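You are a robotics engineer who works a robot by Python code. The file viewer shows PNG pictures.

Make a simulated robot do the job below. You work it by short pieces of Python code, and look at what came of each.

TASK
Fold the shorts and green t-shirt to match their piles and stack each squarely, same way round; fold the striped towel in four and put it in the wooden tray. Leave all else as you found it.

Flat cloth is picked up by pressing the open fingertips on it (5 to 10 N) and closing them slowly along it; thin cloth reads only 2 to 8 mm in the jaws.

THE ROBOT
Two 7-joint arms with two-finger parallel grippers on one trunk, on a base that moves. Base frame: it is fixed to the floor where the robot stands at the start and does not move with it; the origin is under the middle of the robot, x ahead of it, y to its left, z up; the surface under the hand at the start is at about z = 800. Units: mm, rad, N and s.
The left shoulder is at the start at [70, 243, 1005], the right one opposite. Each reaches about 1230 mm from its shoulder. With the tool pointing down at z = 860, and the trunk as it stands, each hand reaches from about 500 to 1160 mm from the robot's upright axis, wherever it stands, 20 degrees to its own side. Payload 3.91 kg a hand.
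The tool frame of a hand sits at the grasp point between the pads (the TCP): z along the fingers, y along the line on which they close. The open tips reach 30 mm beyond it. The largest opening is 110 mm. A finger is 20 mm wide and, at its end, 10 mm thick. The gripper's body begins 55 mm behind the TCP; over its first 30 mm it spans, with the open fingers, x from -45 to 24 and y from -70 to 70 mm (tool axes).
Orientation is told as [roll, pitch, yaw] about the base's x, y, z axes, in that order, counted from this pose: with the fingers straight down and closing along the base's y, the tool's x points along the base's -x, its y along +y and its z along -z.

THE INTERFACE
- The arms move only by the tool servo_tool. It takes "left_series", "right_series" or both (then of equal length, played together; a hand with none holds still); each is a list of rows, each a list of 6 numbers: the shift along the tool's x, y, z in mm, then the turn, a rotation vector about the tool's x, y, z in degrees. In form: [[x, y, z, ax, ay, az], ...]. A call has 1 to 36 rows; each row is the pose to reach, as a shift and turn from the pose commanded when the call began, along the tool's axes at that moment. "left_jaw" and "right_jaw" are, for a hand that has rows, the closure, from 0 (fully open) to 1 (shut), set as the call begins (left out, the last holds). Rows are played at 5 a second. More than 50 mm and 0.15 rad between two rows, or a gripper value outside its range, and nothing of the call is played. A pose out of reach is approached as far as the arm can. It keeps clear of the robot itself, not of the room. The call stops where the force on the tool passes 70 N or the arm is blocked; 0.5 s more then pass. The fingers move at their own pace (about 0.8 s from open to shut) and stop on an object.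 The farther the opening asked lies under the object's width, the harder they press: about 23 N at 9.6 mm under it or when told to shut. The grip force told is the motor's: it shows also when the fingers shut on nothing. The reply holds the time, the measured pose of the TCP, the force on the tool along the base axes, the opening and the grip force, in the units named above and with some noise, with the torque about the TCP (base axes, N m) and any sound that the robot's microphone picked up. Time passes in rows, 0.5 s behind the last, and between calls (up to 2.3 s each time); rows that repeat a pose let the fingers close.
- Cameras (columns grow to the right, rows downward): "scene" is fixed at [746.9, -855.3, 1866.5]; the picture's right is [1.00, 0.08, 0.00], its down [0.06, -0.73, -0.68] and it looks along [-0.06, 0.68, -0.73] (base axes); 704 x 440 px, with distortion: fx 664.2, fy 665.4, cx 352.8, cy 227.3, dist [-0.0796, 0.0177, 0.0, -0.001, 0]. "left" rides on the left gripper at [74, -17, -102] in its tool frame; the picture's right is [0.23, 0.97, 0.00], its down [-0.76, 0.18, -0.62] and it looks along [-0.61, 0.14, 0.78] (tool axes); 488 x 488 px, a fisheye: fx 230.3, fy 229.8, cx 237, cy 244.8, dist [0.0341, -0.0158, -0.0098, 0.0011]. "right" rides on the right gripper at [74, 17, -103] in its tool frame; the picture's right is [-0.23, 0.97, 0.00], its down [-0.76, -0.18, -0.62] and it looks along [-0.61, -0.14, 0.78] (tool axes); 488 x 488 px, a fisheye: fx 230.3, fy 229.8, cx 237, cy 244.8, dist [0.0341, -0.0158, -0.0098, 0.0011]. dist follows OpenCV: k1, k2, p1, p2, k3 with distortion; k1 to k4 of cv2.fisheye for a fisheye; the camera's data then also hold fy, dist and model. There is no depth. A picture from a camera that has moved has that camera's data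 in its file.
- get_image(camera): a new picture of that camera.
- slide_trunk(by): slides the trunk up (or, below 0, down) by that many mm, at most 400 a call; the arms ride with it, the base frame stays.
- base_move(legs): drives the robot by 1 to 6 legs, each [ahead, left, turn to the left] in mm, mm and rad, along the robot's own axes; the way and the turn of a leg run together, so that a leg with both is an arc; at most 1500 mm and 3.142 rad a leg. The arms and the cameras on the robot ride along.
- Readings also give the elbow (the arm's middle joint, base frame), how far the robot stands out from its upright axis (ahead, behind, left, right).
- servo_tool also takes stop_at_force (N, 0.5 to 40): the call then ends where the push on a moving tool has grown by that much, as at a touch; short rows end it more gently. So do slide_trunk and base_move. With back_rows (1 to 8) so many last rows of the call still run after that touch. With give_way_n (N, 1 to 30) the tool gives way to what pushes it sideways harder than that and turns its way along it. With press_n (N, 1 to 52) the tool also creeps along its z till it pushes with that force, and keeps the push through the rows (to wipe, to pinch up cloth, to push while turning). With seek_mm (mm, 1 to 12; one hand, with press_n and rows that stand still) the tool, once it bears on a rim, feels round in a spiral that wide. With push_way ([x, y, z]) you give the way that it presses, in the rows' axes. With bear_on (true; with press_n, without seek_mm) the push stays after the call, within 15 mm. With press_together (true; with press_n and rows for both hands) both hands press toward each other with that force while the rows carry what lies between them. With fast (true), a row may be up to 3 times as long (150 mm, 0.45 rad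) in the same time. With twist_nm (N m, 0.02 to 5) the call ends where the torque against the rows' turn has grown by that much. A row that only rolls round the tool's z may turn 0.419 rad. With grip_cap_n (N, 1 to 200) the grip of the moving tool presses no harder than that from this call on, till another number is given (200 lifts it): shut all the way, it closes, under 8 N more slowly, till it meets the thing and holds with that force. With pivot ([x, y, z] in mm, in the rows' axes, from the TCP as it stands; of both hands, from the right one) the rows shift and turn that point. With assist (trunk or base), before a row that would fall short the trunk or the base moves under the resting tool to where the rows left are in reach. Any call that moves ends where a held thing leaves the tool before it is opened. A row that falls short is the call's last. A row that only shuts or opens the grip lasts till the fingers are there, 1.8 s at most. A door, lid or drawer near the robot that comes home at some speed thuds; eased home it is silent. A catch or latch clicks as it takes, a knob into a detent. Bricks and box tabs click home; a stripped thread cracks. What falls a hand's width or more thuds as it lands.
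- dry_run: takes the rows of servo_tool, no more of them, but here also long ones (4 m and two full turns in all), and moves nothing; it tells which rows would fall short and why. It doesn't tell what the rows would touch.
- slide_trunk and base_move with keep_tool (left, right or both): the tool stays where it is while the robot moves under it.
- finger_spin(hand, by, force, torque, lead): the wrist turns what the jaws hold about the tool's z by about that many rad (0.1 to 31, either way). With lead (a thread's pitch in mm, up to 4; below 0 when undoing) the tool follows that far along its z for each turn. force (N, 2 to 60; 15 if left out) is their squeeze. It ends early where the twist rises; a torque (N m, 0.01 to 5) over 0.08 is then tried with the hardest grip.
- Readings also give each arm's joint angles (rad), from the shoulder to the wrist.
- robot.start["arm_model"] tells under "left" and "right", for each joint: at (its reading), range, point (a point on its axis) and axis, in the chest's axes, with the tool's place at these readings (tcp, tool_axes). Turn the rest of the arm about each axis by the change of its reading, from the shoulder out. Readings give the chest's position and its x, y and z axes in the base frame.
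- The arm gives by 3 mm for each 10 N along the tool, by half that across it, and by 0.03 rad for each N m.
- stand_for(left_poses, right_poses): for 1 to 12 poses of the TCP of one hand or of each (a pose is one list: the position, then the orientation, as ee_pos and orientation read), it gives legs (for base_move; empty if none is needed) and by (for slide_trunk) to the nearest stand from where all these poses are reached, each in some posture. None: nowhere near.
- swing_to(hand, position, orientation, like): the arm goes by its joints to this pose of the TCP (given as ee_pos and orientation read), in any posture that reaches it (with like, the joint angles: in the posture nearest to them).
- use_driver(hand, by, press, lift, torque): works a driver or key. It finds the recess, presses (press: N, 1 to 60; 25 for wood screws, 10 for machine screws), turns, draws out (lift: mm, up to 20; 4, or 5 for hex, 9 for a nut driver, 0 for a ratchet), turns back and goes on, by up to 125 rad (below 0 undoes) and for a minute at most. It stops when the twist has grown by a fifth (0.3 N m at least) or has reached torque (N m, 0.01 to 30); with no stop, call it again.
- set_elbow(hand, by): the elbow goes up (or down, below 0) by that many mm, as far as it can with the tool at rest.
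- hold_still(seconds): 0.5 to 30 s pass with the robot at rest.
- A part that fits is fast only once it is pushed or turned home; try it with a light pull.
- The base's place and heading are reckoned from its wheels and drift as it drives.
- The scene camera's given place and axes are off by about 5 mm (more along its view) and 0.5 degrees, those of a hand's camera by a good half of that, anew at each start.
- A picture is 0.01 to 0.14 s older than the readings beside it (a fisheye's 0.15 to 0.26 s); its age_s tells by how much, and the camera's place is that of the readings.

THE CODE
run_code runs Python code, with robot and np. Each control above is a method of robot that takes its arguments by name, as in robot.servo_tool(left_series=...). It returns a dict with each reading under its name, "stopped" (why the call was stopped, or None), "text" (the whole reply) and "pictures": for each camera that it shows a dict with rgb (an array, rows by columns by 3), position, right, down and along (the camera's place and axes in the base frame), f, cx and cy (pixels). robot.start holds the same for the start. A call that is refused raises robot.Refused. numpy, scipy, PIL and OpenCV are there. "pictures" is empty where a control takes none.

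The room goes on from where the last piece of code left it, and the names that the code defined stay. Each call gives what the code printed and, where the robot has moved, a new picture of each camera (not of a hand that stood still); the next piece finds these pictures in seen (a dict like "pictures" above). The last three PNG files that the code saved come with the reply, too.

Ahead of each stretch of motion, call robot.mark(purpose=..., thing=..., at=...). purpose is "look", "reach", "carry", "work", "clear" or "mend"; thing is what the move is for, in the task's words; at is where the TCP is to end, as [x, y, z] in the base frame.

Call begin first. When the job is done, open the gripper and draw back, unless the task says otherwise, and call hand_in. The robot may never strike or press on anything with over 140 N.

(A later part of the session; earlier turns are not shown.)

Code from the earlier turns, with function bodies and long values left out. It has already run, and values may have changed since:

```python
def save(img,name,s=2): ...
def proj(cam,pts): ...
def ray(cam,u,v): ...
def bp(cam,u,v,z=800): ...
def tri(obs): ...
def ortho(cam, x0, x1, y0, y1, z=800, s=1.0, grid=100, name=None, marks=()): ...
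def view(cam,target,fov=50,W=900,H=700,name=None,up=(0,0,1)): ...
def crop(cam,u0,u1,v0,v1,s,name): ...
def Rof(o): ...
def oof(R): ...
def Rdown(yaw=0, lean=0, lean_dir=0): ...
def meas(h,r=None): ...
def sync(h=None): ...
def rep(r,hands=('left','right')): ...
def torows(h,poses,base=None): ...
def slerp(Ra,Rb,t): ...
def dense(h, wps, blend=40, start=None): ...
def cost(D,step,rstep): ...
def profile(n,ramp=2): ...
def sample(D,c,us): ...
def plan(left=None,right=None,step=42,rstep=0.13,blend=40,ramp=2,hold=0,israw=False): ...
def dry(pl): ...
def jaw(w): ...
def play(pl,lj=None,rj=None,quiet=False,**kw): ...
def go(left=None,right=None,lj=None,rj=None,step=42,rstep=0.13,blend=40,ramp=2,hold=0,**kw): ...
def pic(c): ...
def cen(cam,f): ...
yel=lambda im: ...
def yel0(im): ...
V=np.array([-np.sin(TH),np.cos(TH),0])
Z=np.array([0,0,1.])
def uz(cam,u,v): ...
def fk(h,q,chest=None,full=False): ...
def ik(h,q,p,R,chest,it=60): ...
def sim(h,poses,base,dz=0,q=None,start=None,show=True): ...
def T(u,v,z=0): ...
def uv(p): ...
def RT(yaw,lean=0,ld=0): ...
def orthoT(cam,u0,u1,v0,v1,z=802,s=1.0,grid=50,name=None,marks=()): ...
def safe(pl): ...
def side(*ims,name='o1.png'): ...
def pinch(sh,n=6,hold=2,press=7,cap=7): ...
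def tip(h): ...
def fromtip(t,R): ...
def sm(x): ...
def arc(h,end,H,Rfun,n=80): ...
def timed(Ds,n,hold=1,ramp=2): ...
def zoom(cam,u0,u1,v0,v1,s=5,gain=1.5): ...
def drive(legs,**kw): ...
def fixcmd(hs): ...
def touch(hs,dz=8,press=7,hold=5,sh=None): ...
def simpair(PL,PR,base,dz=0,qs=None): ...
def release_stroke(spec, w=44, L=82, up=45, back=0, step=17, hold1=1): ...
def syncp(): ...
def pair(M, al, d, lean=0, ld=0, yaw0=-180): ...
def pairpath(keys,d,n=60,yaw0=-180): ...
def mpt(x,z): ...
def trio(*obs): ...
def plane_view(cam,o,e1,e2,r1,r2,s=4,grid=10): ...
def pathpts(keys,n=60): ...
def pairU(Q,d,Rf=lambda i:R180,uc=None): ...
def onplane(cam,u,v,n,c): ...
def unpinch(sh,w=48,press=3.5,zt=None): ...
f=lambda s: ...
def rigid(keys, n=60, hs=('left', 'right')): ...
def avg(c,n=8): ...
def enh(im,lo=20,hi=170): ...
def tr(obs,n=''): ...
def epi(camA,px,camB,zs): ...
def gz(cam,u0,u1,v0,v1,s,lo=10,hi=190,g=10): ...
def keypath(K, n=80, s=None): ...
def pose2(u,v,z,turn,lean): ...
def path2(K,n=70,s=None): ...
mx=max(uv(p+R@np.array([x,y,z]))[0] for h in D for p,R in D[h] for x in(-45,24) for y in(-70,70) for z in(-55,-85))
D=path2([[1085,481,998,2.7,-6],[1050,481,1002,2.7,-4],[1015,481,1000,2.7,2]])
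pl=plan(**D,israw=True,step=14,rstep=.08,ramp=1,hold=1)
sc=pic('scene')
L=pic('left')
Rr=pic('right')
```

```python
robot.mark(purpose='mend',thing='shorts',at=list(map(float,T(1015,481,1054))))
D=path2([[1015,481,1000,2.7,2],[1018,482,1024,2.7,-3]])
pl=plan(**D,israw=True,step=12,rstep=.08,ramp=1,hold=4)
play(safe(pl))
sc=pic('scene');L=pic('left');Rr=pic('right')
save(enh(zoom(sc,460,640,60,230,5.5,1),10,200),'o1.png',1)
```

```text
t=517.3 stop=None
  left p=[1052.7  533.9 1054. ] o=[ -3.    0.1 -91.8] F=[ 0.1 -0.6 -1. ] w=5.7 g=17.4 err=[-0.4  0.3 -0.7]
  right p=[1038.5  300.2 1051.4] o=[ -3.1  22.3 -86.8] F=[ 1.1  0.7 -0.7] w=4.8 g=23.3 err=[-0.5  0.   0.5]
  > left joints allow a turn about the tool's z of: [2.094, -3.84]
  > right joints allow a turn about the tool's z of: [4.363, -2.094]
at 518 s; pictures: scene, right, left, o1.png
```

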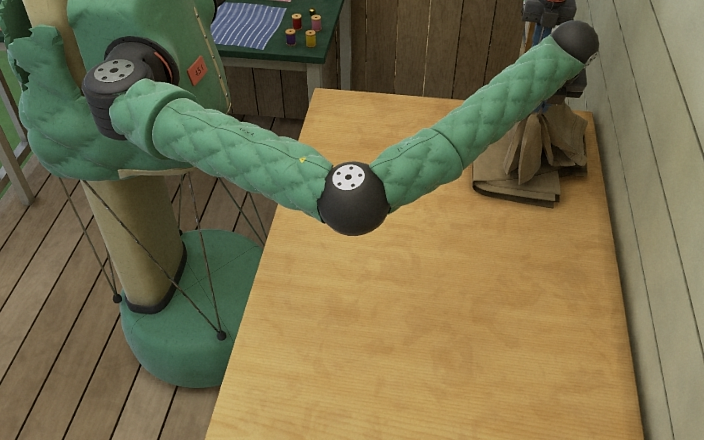

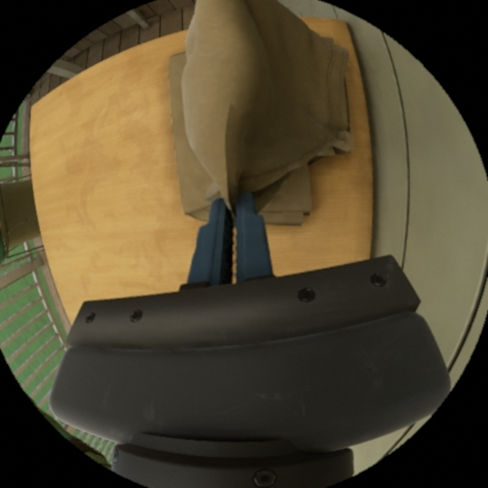

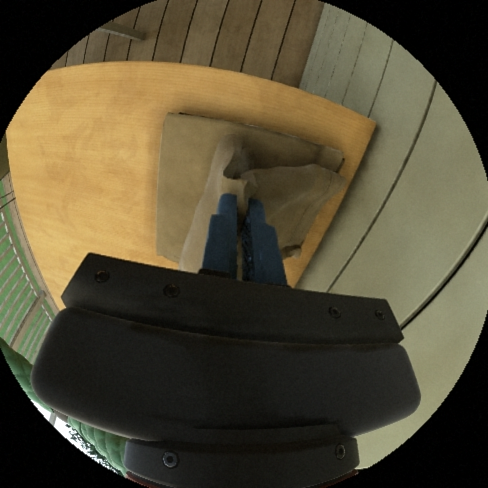

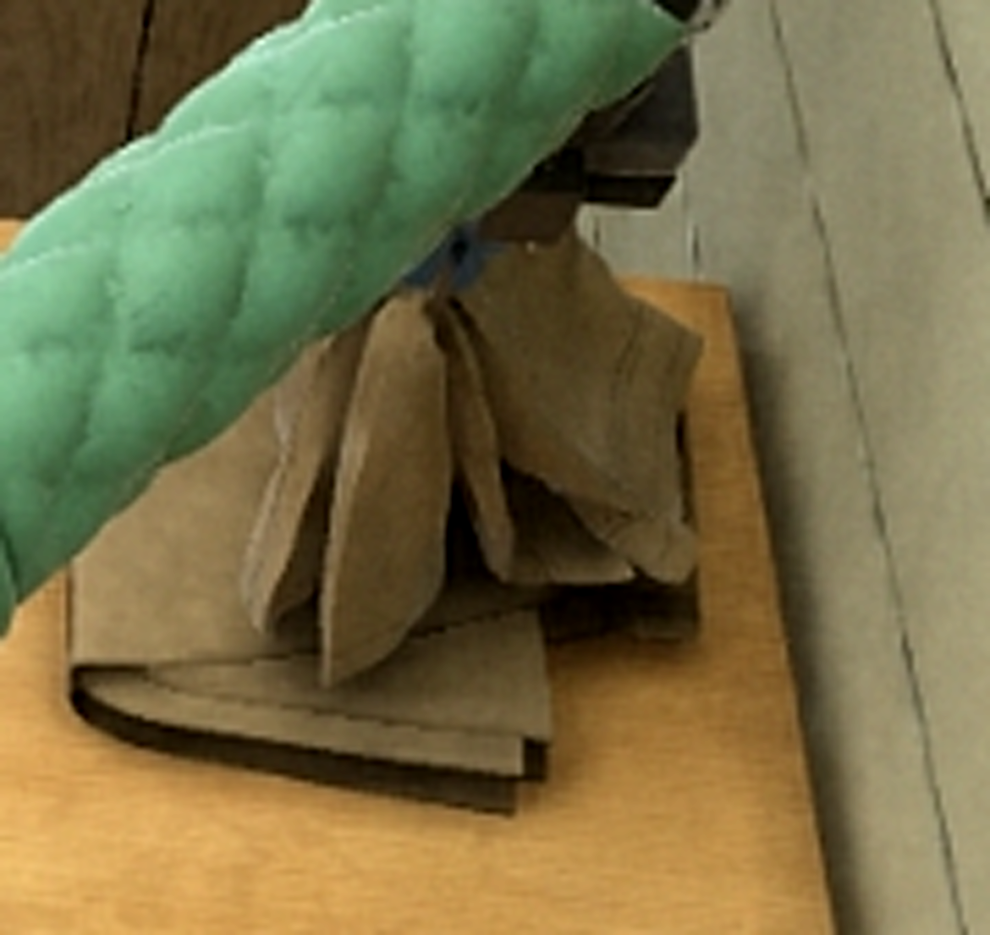

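```python
D=path2([[1018,482,1024,2.7,-3],[1030,483,1065,2.7,0],[1040,483,1092,2.7,3]])
p1=plan(**D,israw=True,step=16,rstep=.08,ramp=2,hold=5)
K=[[1087,483,1087,2.7,4],[1130,483,1063,2.7,6],[1137,483,1016,2.7,6],[1119,483,977,2.7,3],[1090,483,958,2.7,2],[1070,483,950,2.7,3],[1070,483,950,2.7,3]]
pl={h:p1[h]+[pose2(*k)[h] for k in K] for h in p1}
print(len(pl['left']),[max(np.linalg.norm(a[0]-b[0]) for a,b in zip(pl[h][:-1],pl[h][1:])) for h in pl])
print('body max u',max(uv(p+R@np.array([x,y,z]))[0] for h in pl for p,R in pl[h] for x in(-45,24) for y in(-70,70) for z in(-55,-85)))
safe(pl)
play(pl)
sc=pic('scene');L=pic('left');Rr=pic('right')
save(enh(zoom(sc,460,640,60,230,5.5,1),10,200),'o1.png',1)
```

```text
19 [np.float64(48.337513928216474), np.float64(48.455596935380804)]
body max u 1208.6325548675522
t=523.2 stop=None
  left p=[1101.3  531.7  980.2] o=[  2.8   0.  -91.9] F=[ 0.6  0.  -0.4] w=5.7 g=17.2 err=[-0.6 -0.  -0.6]
  right p=[1087.7  297.9  977.6] o=[  3.3  21.5 -84.5] F=[ 0.7  0.4 -0.1] w=4.8 g=22.8 err=[-0.5 -0.4  0.6]
  > left joints allow a turn about the tool's z of: [2.094, -3.84]
  > right joints allow a turn about the tool's z of: [4.014, -2.094]
at 523 s; pictures: scene, right, left, o1.png
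```

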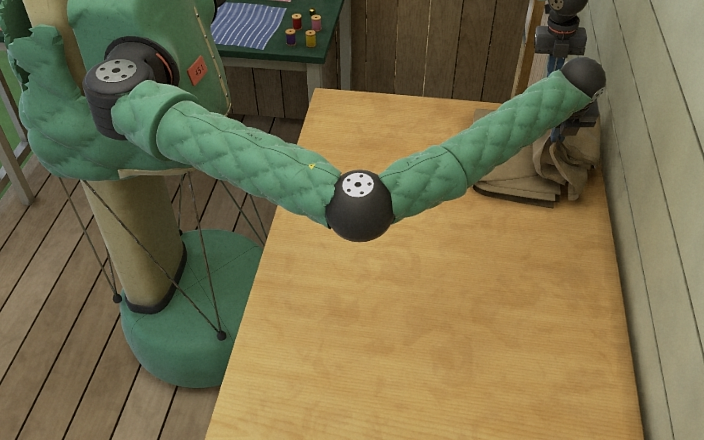

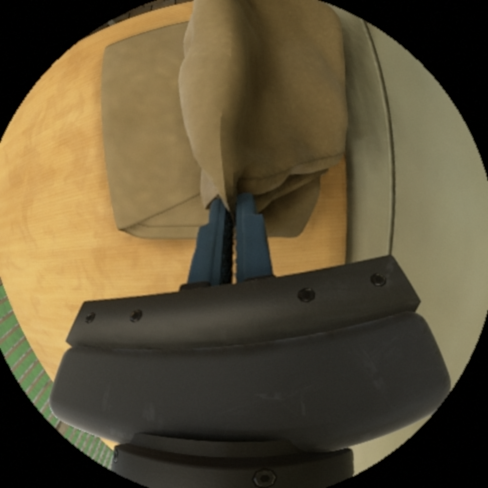

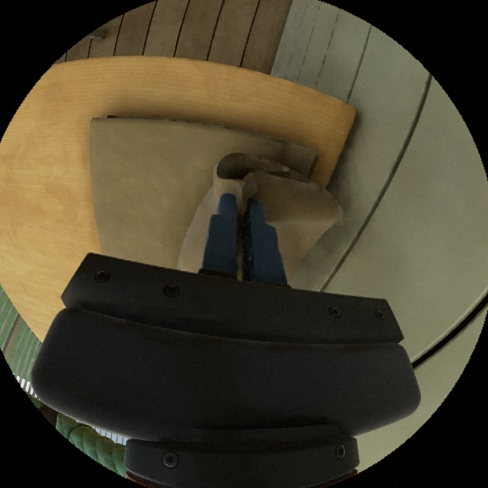

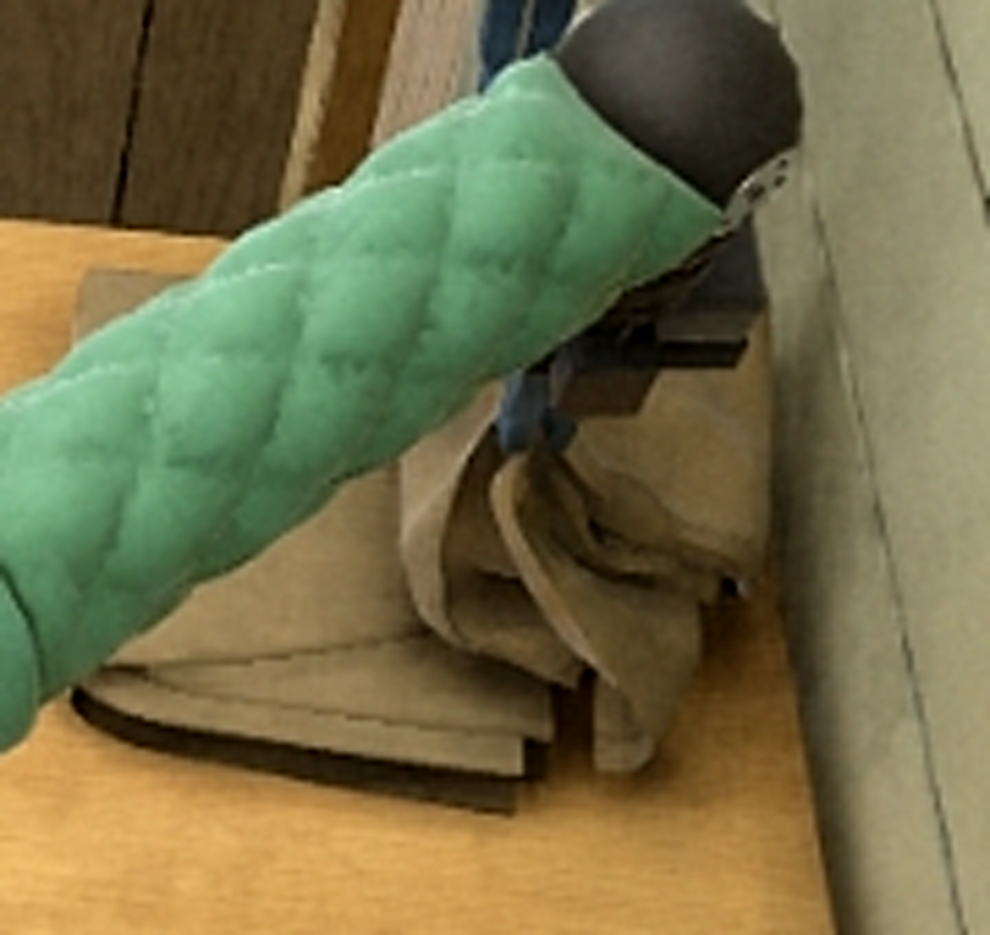

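```python
import inspect
print(uv(tip('left')),uv(tip('right')))
a=pic('scene');b=pic('left');c=pic('right')
save(a['rgb'],'s.png',2);
side(b['rgb'],c['rgb'],name='h.png')
```

```text
[1070.89517203  594.34820346] [1069.10482797  371.65179654]
at 523 s; pictures: s.png, h.png
```

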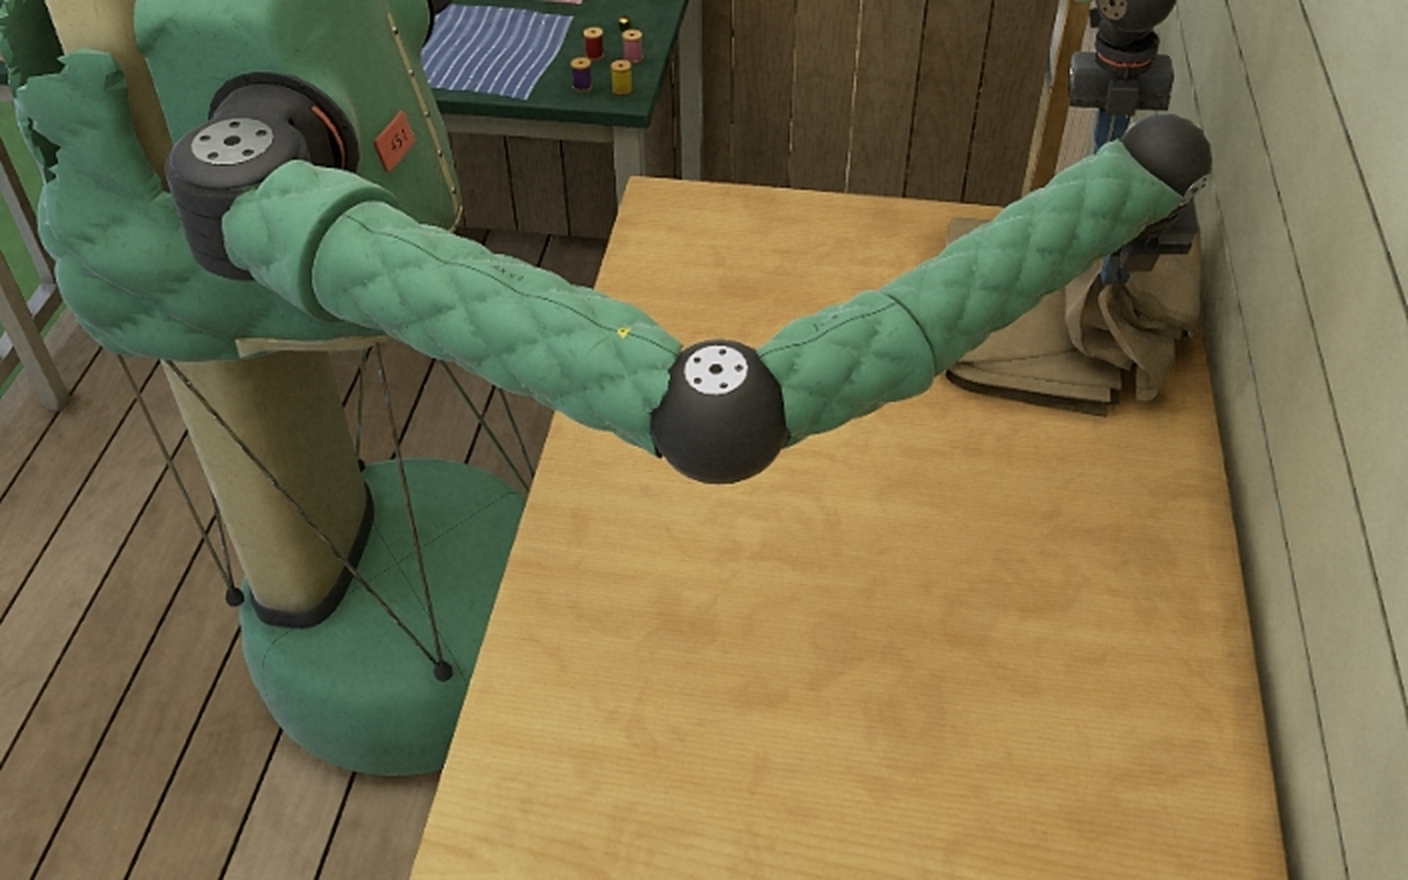

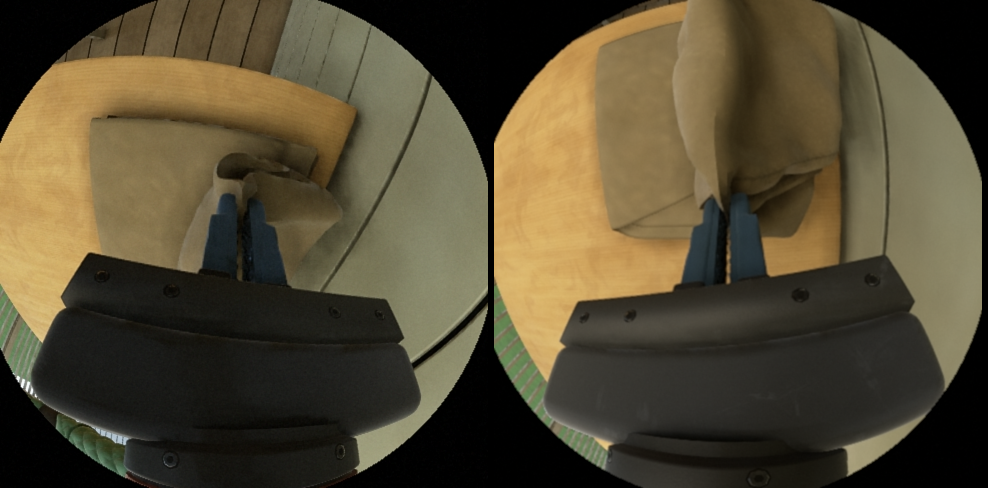

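```python
D=path2([[1070,483,950,2.7,3],[1005,482,940,2.7,15],[950,480,900,2.7,32],[922,479,862,2.7,45]])
pl=plan(**D,israw=True,step=16,rstep=.08,hold=1)
safe(pl)
robot.mark(purpose='carry',thing='shorts',at=[float(x) for x in pl['left'][-1][0]])
r=play(pl)
a=avg('scene',4);b=pic('left');c=pic('right')
save(zoom(a,420,640,70,240,5,1.3),'s.png',1)
side(zoom(b,0,488,0,330,2,1.3),name='l.png');side(zoom(c,0,488,0,330,2,1.3),name='r.png')
```

```text
t=526.6 stop=None
  left p=[933.3 537.4 884.5] o=[ 44.8  -0.9 -92. ] F=[0.7 0.2 0.1] w=5.7 g=17.1 err=[-0.2 -0.  -0. ]
  right p=[921.4 303.3 881.8] o=[ 45.6  10.1 -72.2] F=[ 0.4 -0.3 -0.7] w=4.8 g=22.3 err=[-1.  -0.6  0.3]
  > left joints allow a turn about the tool's z of: [3.316, -4.538]
  > right joints allow a turn about the tool's z of: [4.363, -3.491]
at 527 s; pictures: scene, right, left, s.png, l.png, r.png
```

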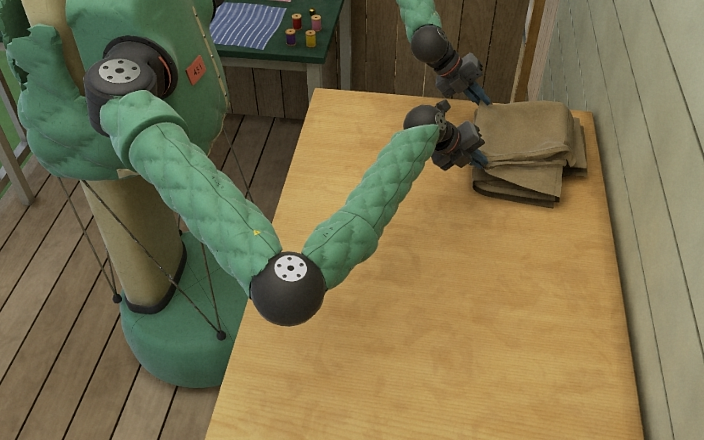

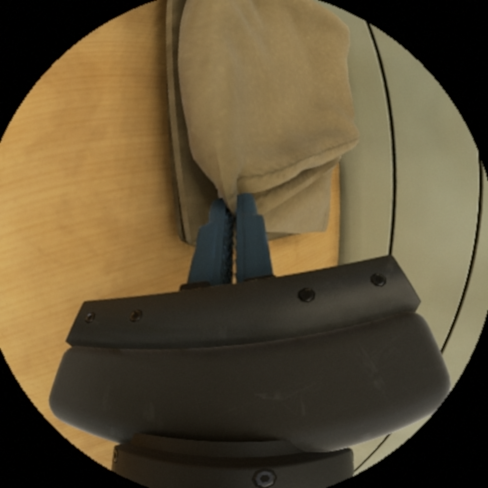

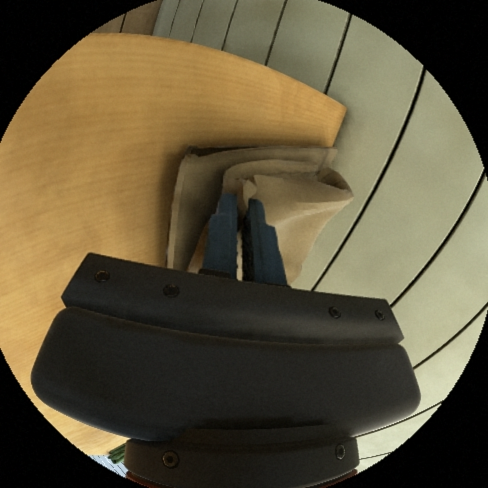

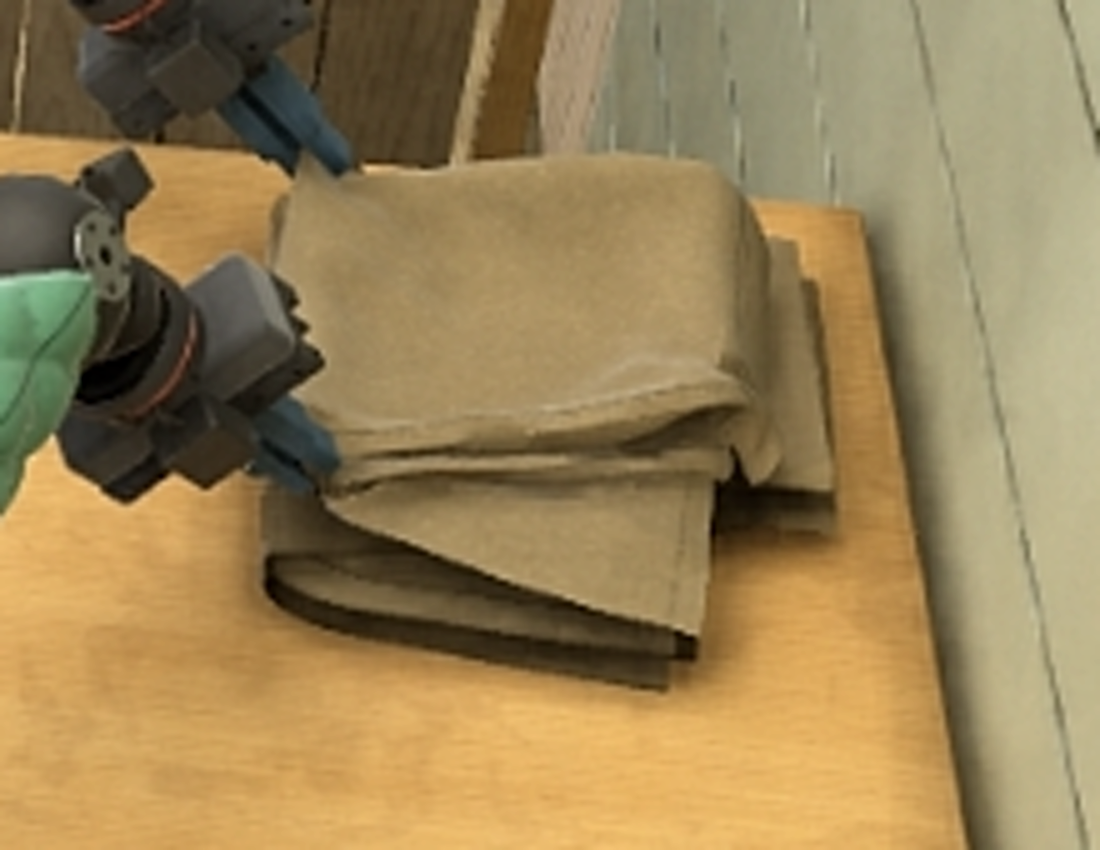

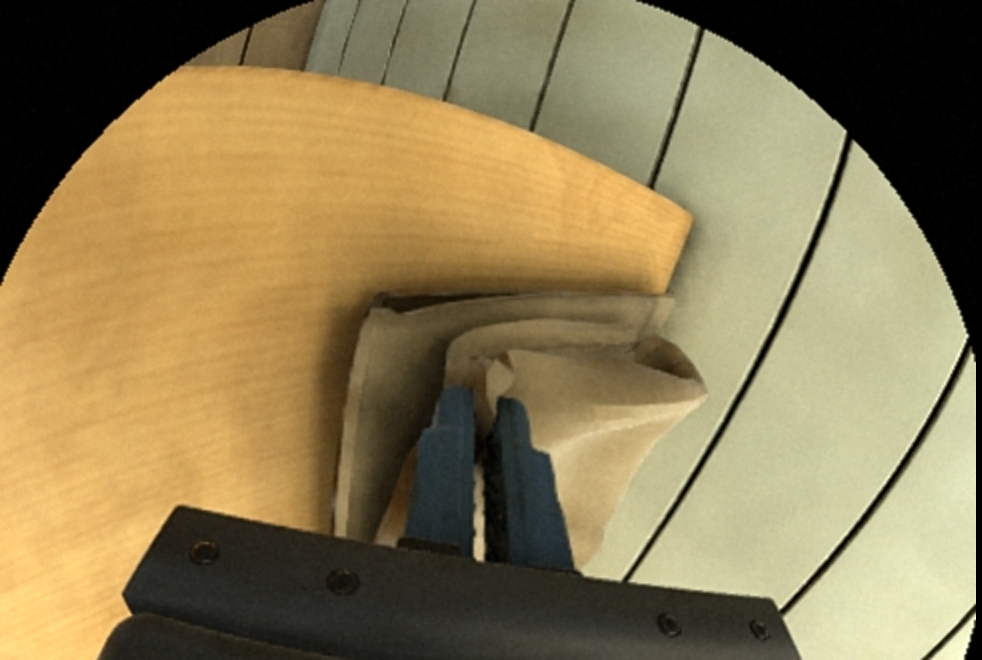

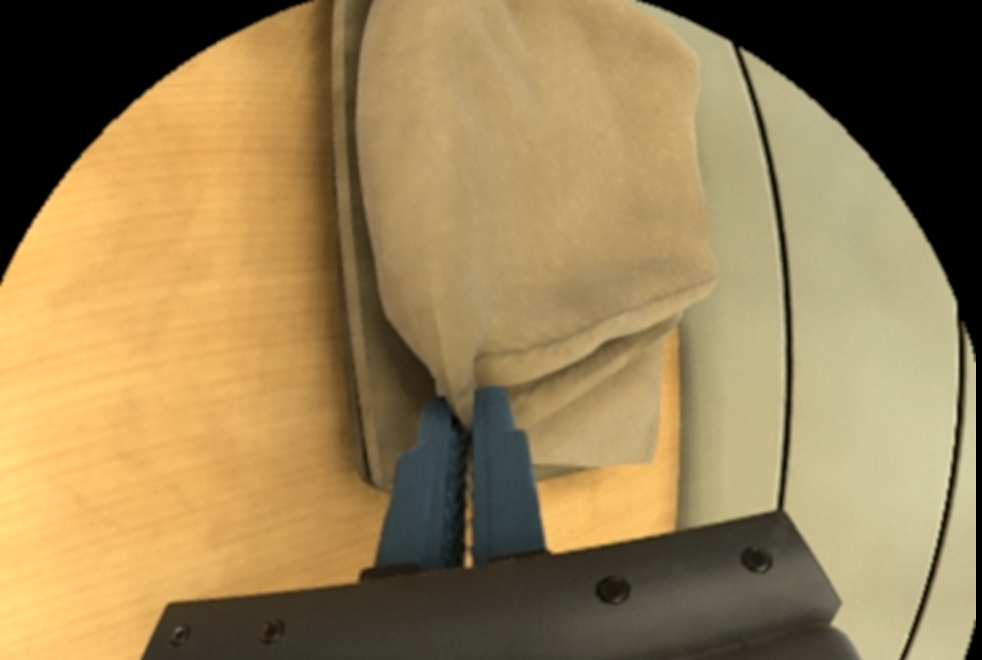

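```python
a=avg('scene',12);b=avg('left',6);c=avg('right',6)
side(gz(a,530,600,90,215,8),name='s.png')
side(gz(b,210,370,130,290,6),name='l.png')
side(gz(c,220,380,60,250,5),name='r.png')
```

```text
at 528 s; pictures: s.png, l.png, r.png
```

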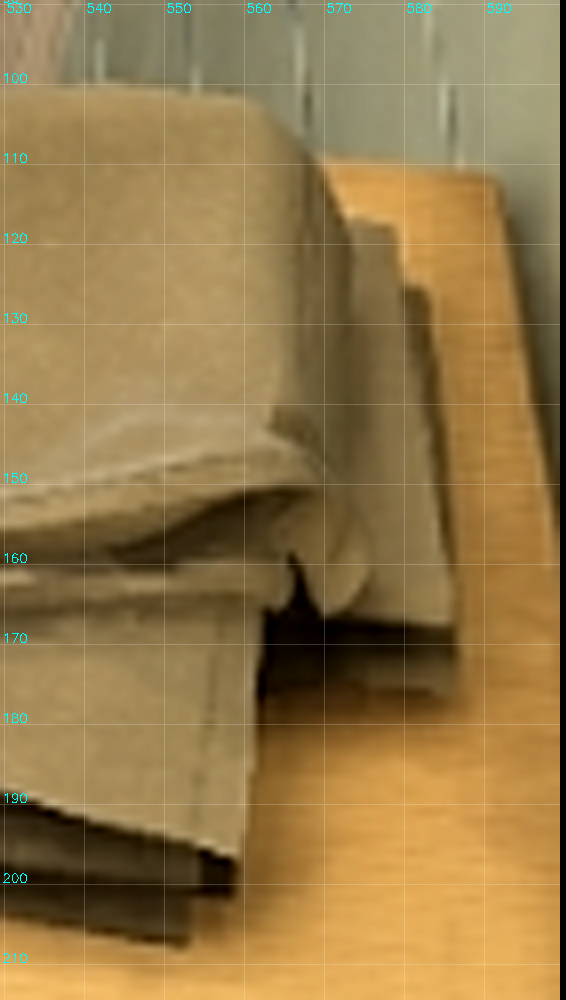

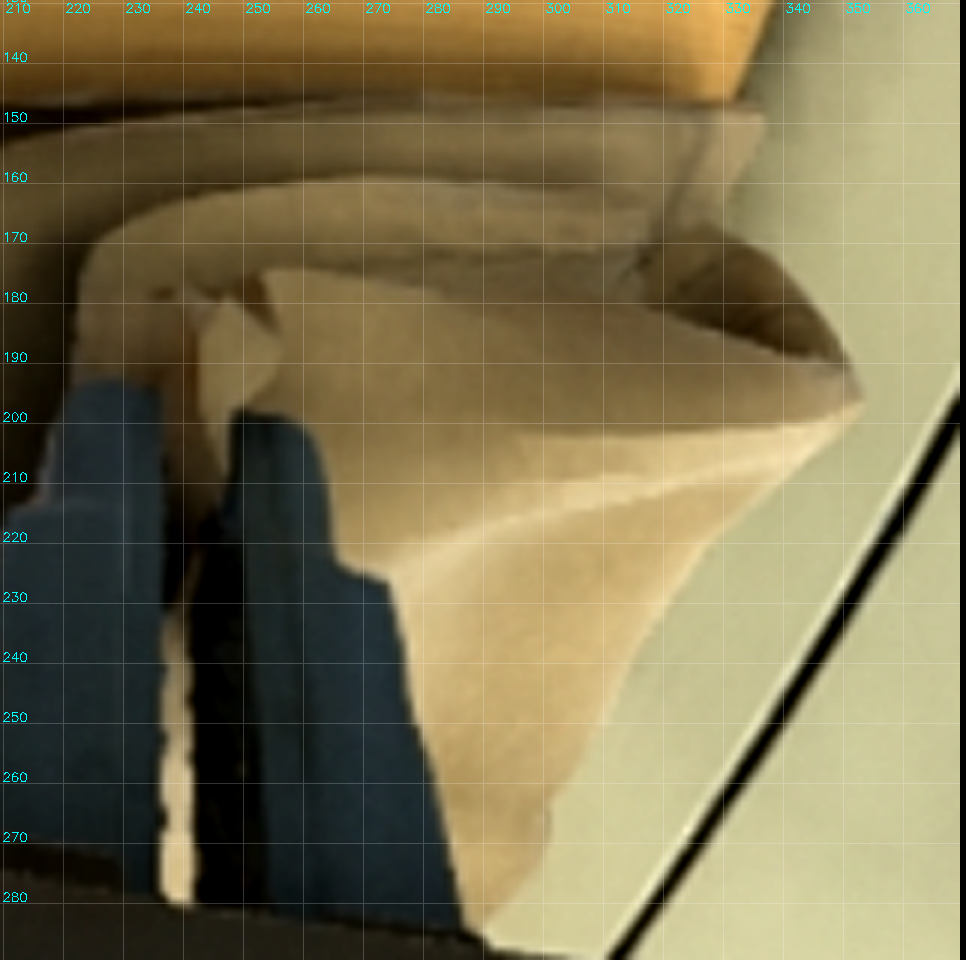

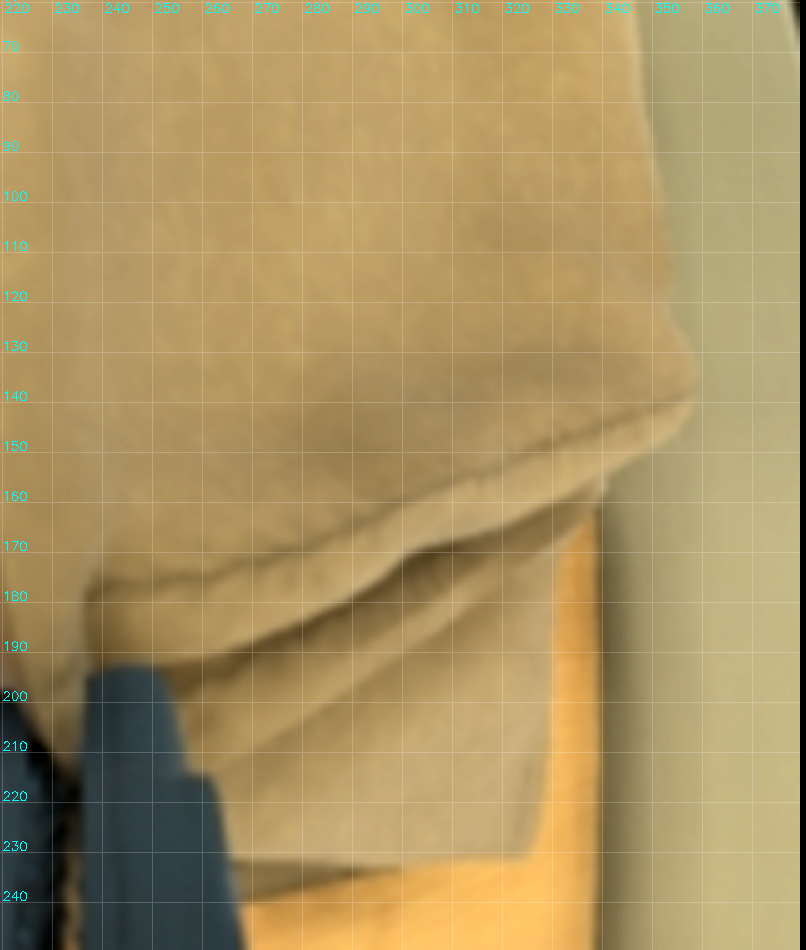

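```python
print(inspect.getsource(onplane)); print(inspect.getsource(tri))
for n,cc in(('a',a),('b',b),('c',c)): print(n,uv(cc['position']).round(),cc['position'][2].round())
def atv(cam,px,v):
    p0=cam['position'];p1=onplane(cam,px[0],px[1],800) if onplane.__code__.co_argcount>=4 else onplane(cam,px,800)
    d=p1-p0;t=(v-p0@V)/(d@V);p=p0+t*d;return np.r_[uv(p),p[2]].round()
def atz(cam,px,z):
    p=onplane(cam,px[0],px[1],z) if onplane.__code__.co_argcount>=4 else onplane(cam,px,z)
    return np.r_[uv(p),p[2]].round()
for px in[(352,196),(343,178),(330,168),(320,170),(315,176),(316,166),(270,160),(224,170),(336,149)]:
    print('L',px,[atz(b,px,z).tolist() for z in(826,840,860,880,900)])
for px in[(358,138),(340,157),(333,166),(326,230)]:
    print('R',px,[atz(c,px,z).tolist() for z in(820,840,860,880,900)])
for px in[(560,102),(568,147),(575,160),(570,166),(565,156),(563,166),(559,196),(586,167)]:
    print('S',px,[atz(a,px,z).tolist() for z in(826,840,860,880,900)])
```

```text
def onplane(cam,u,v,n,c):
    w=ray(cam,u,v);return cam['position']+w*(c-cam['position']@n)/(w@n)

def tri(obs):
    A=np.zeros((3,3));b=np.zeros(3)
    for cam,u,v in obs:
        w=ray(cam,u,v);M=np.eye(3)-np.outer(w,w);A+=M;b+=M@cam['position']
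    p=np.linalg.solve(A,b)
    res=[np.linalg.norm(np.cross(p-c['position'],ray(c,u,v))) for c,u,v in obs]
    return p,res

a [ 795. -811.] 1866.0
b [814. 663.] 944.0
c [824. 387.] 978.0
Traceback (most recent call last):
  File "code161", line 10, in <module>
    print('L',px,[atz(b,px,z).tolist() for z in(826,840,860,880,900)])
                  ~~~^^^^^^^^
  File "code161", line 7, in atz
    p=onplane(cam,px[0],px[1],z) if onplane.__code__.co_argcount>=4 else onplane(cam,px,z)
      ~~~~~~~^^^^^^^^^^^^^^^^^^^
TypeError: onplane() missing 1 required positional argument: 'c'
at 528 s; pictures: none, as the robot has not moved
```

```python
def atv(cam,px,v):
    p=onplane(cam,px[0],px[1],V,v);return np.r_[uv(p),p[2]].round().astype(int)
def atz(cam,px,z):
    p=onplane(cam,px[0],px[1],Z,z);return np.r_[uv(p),p[2]].round().astype(int)
for px in[(352,196),(343,178),(330,168),(320,170),(315,176),(316,166),(270,160),(224,170),(336,149)]:
    print('L',px,[atz(b,px,z).tolist() for z in(826,840,860,880,900)])
for px in[(358,138),(340,157),(333,166),(326,230)]:
    print('R',px,[atz(c,px,z).tolist() for z in(820,840,860,880,900)])
for px in[(560,102),(568,147),(575,160),(570,166),(565,156),(563,166),(559,196),(586,167)]:
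    print('S',px,[atz(a,px,z).tolist() for z in(826,840,860,880,900)])
```

```text
L (352, 196) [[1442, 503, 826], [1368, 522, 840], [1261, 549, 860], [1155, 576, 880], [1049, 603, 900]]
L (343, 178) [[1268, 569, 826], [1214, 581, 840], [1137, 596, 860], [1061, 612, 880], [984, 628, 900]]
L (330, 168) [[1168, 594, 826], [1126, 602, 840], [1066, 614, 860], [1006, 625, 880], [946, 637, 900]]
L (320, 170) [[1130, 591, 826], [1093, 600, 840], [1039, 612, 860], [986, 624, 880], [932, 636, 900]]
L (315, 176) [[1122, 582, 826], [1085, 591, 840], [1033, 605, 860], [981, 619, 880], [929, 633, 900]]
L (316, 166) [[1110, 598, 826], [1075, 606, 840], [1025, 617, 860], [975, 628, 880], [925, 639, 900]]
L (270, 160) [[997, 608, 826], [975, 614, 840], [944, 623, 860], [913, 633, 880], [883, 642, 900]]
L (224, 170) [[939, 601, 826], [925, 608, 840], [903, 619, 860], [882, 629, 880], [861, 640, 900]]
L (336, 149) [[1158, 626, 826], [1117, 631, 840], [1059, 637, 860], [1001, 643, 880], [943, 649, 900]]
R (358, 138) [[1259, 456, 820], [1204, 448, 840], [1149, 439, 860], [1094, 430, 880], [1039, 421, 900]]
R (340, 157) [[1170, 414, 820], [1126, 411, 840], [1083, 407, 860], [1039, 404, 880], [995, 400, 900]]
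R (333, 166) [[1143, 399, 820], [1103, 397, 840], [1063, 396, 860], [1022, 394, 880], [982, 393, 900]]
R (326, 230) [[1119, 307, 820], [1082, 317, 840], [1045, 327, 860], [1007, 337, 880], [970, 347, 900]]
S (560, 102) [[1138, 681, 826], [1133, 661, 840], [1127, 632, 860], [1120, 603, 880], [1114, 575, 900]]
S (568, 147) [[1143, 496, 826], [1139, 478, 840], [1132, 453, 860], [1125, 428, 880], [1118, 403, 900]]
S (575, 160) [[1156, 449, 826], [1151, 432, 840], [1144, 408, 860], [1137, 383, 880], [1130, 359, 900]]
S (570, 166) [[1142, 425, 826], [1137, 408, 840], [1131, 384, 860], [1124, 361, 880], [1117, 337, 900]]
S (565, 156) [[1133, 460, 826], [1128, 443, 840], [1122, 419, 860], [1115, 394, 880], [1109, 370, 900]]
S (563, 166) [[1125, 422, 826], [1121, 406, 840], [1114, 382, 860], [1108, 358, 880], [1102, 335, 900]]
S (559, 196) [[1108, 317, 826], [1104, 302, 840], [1098, 280, 860], [1092, 258, 880], [1086, 237, 900]]
S (586, 167) [[1180, 427, 826], [1175, 410, 840], [1167, 386, 860], [1160, 363, 880], [1153, 339, 900]]
at 528 s; pictures: none, as the robot has not moved
```

```python
D=path2([[922,479,862,2.7,45],[908,479,858,2.7,49],[896,479,853,2.7,52]])
pl=plan(**D,israw=True,step=12,rstep=.08,hold=1)
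safe(pl)
robot.mark(purpose='carry',thing='shorts',at=[float(x) for x in pl['left'][-1][0]])
r=play(pl)
a=avg('scene',8);b=avg('left',3);c=avg('right',3)
save(zoom(a,420,640,70,240,5,1.3),'s.png',1)
side(gz(b,170,380,110,290,5),name='l.png');side(gz(c,170,390,40,260,4),name='r.png')
```

```text
t=529.5 stop=None
  left p=[904.9 539.6 872.8] o=[ 51.9  -1.3 -92.2] F=[ 1.5 -0.2  0.6] w=5.7 g=17.7 err=[-0.   0.5  0. ]
  right p=[893.6 305.3 870.4] o=[ 51.9   7.4 -71.3] F=[-0.2 -0.3 -0.9] w=4.8 g=23.1 err=[-0.6 -0.2  0.3]
  > left joints allow a turn about the tool's z of: [3.491, -4.538]
  > right joints allow a turn about the tool's z of: [4.363, -3.665]
at 530 s; pictures: scene, right, left, s.png, l.png, r.png
```

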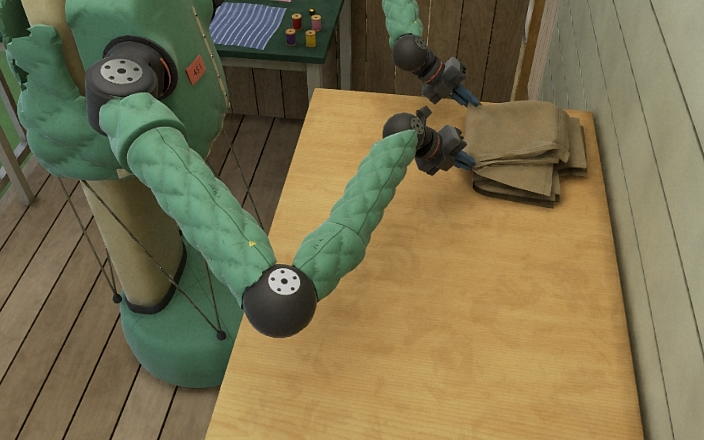

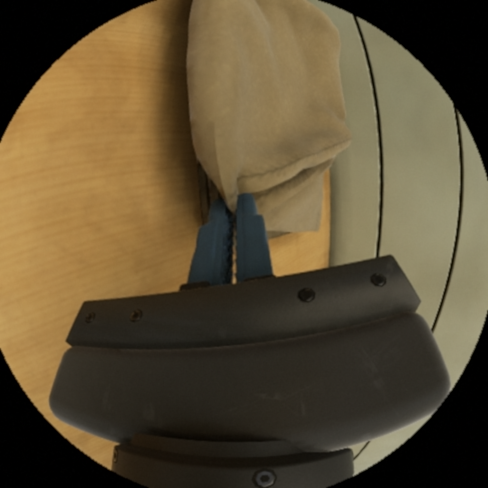

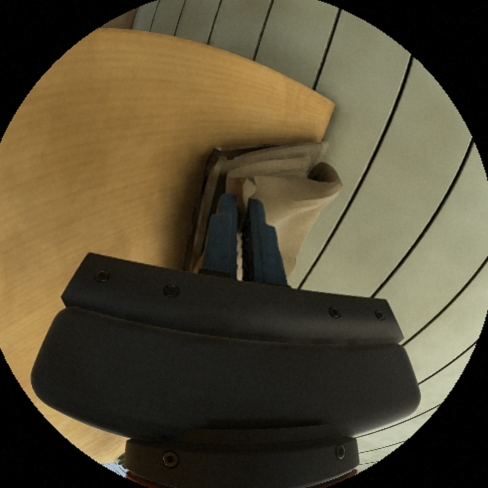

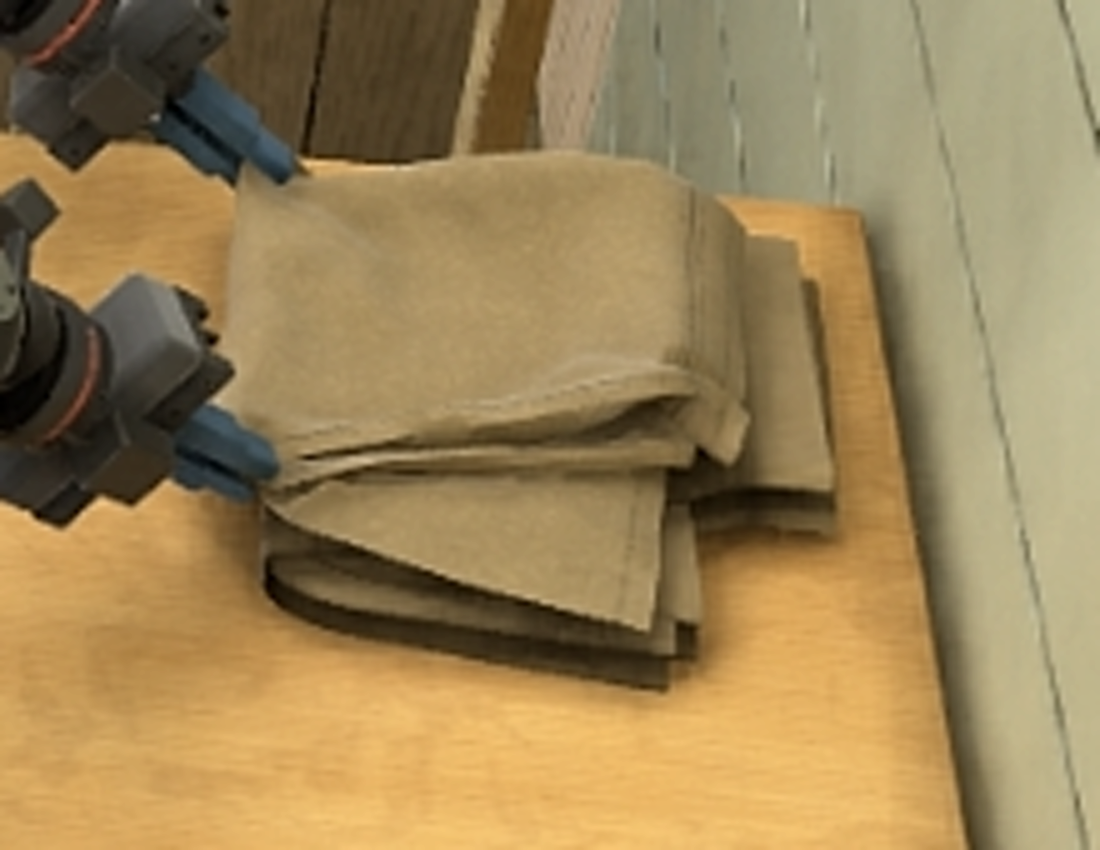

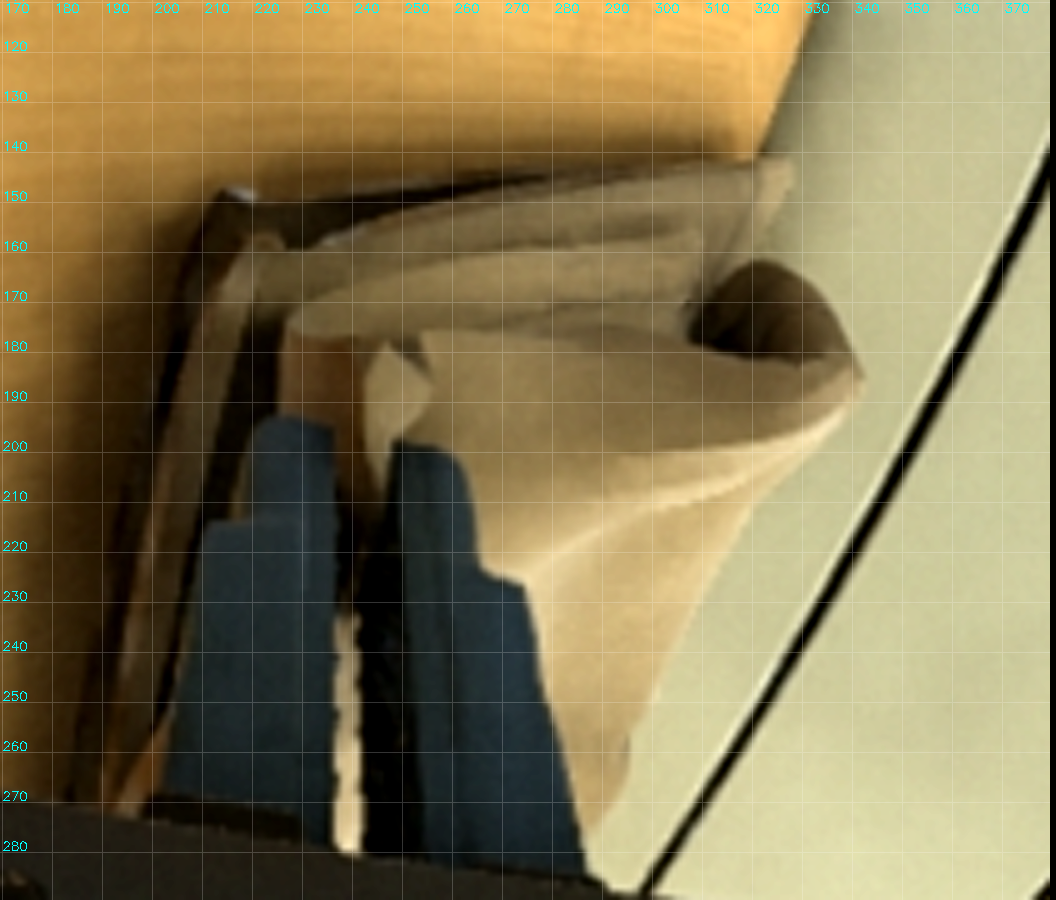

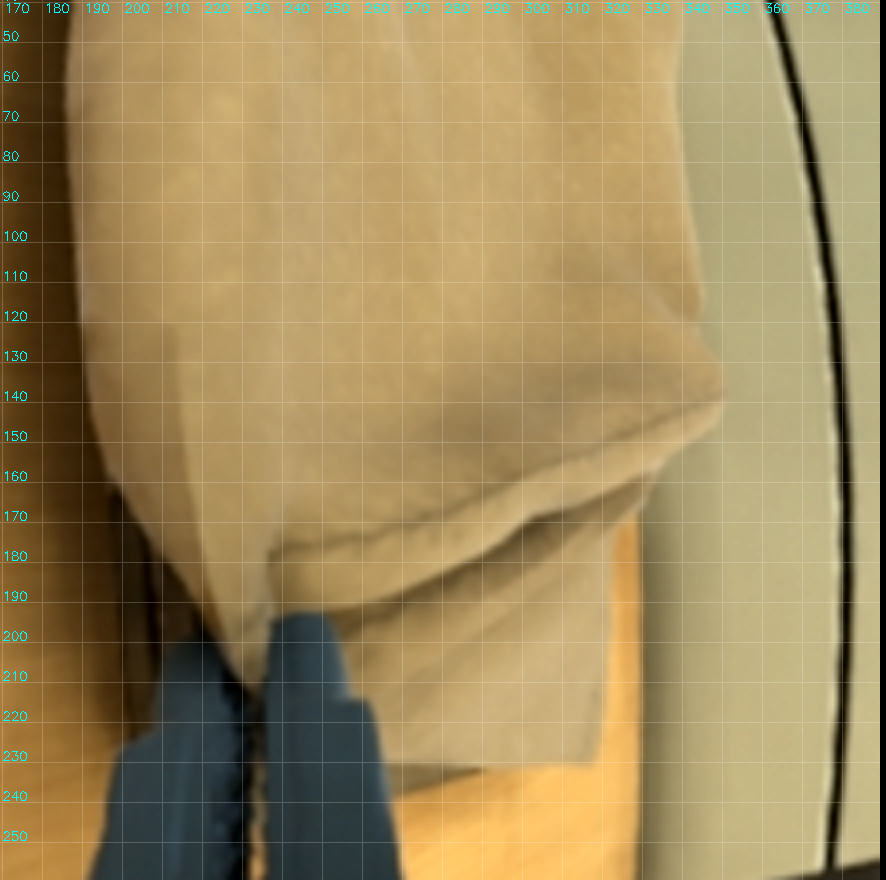

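```python
a=avg('scene',24);c=avg('right',10);b=avg('left',10)
side(gz(a,515,590,135,205,14,lo=10,hi=170),name='s.png')
side(gz(c,270,360,120,200,11,lo=60,hi=210),name='r.png')
side(gz(b,280,350,135,205,13,lo=10,hi=170),name='l.png')
```

```text
at 530 s; pictures: s.png, r.png, l.png
```

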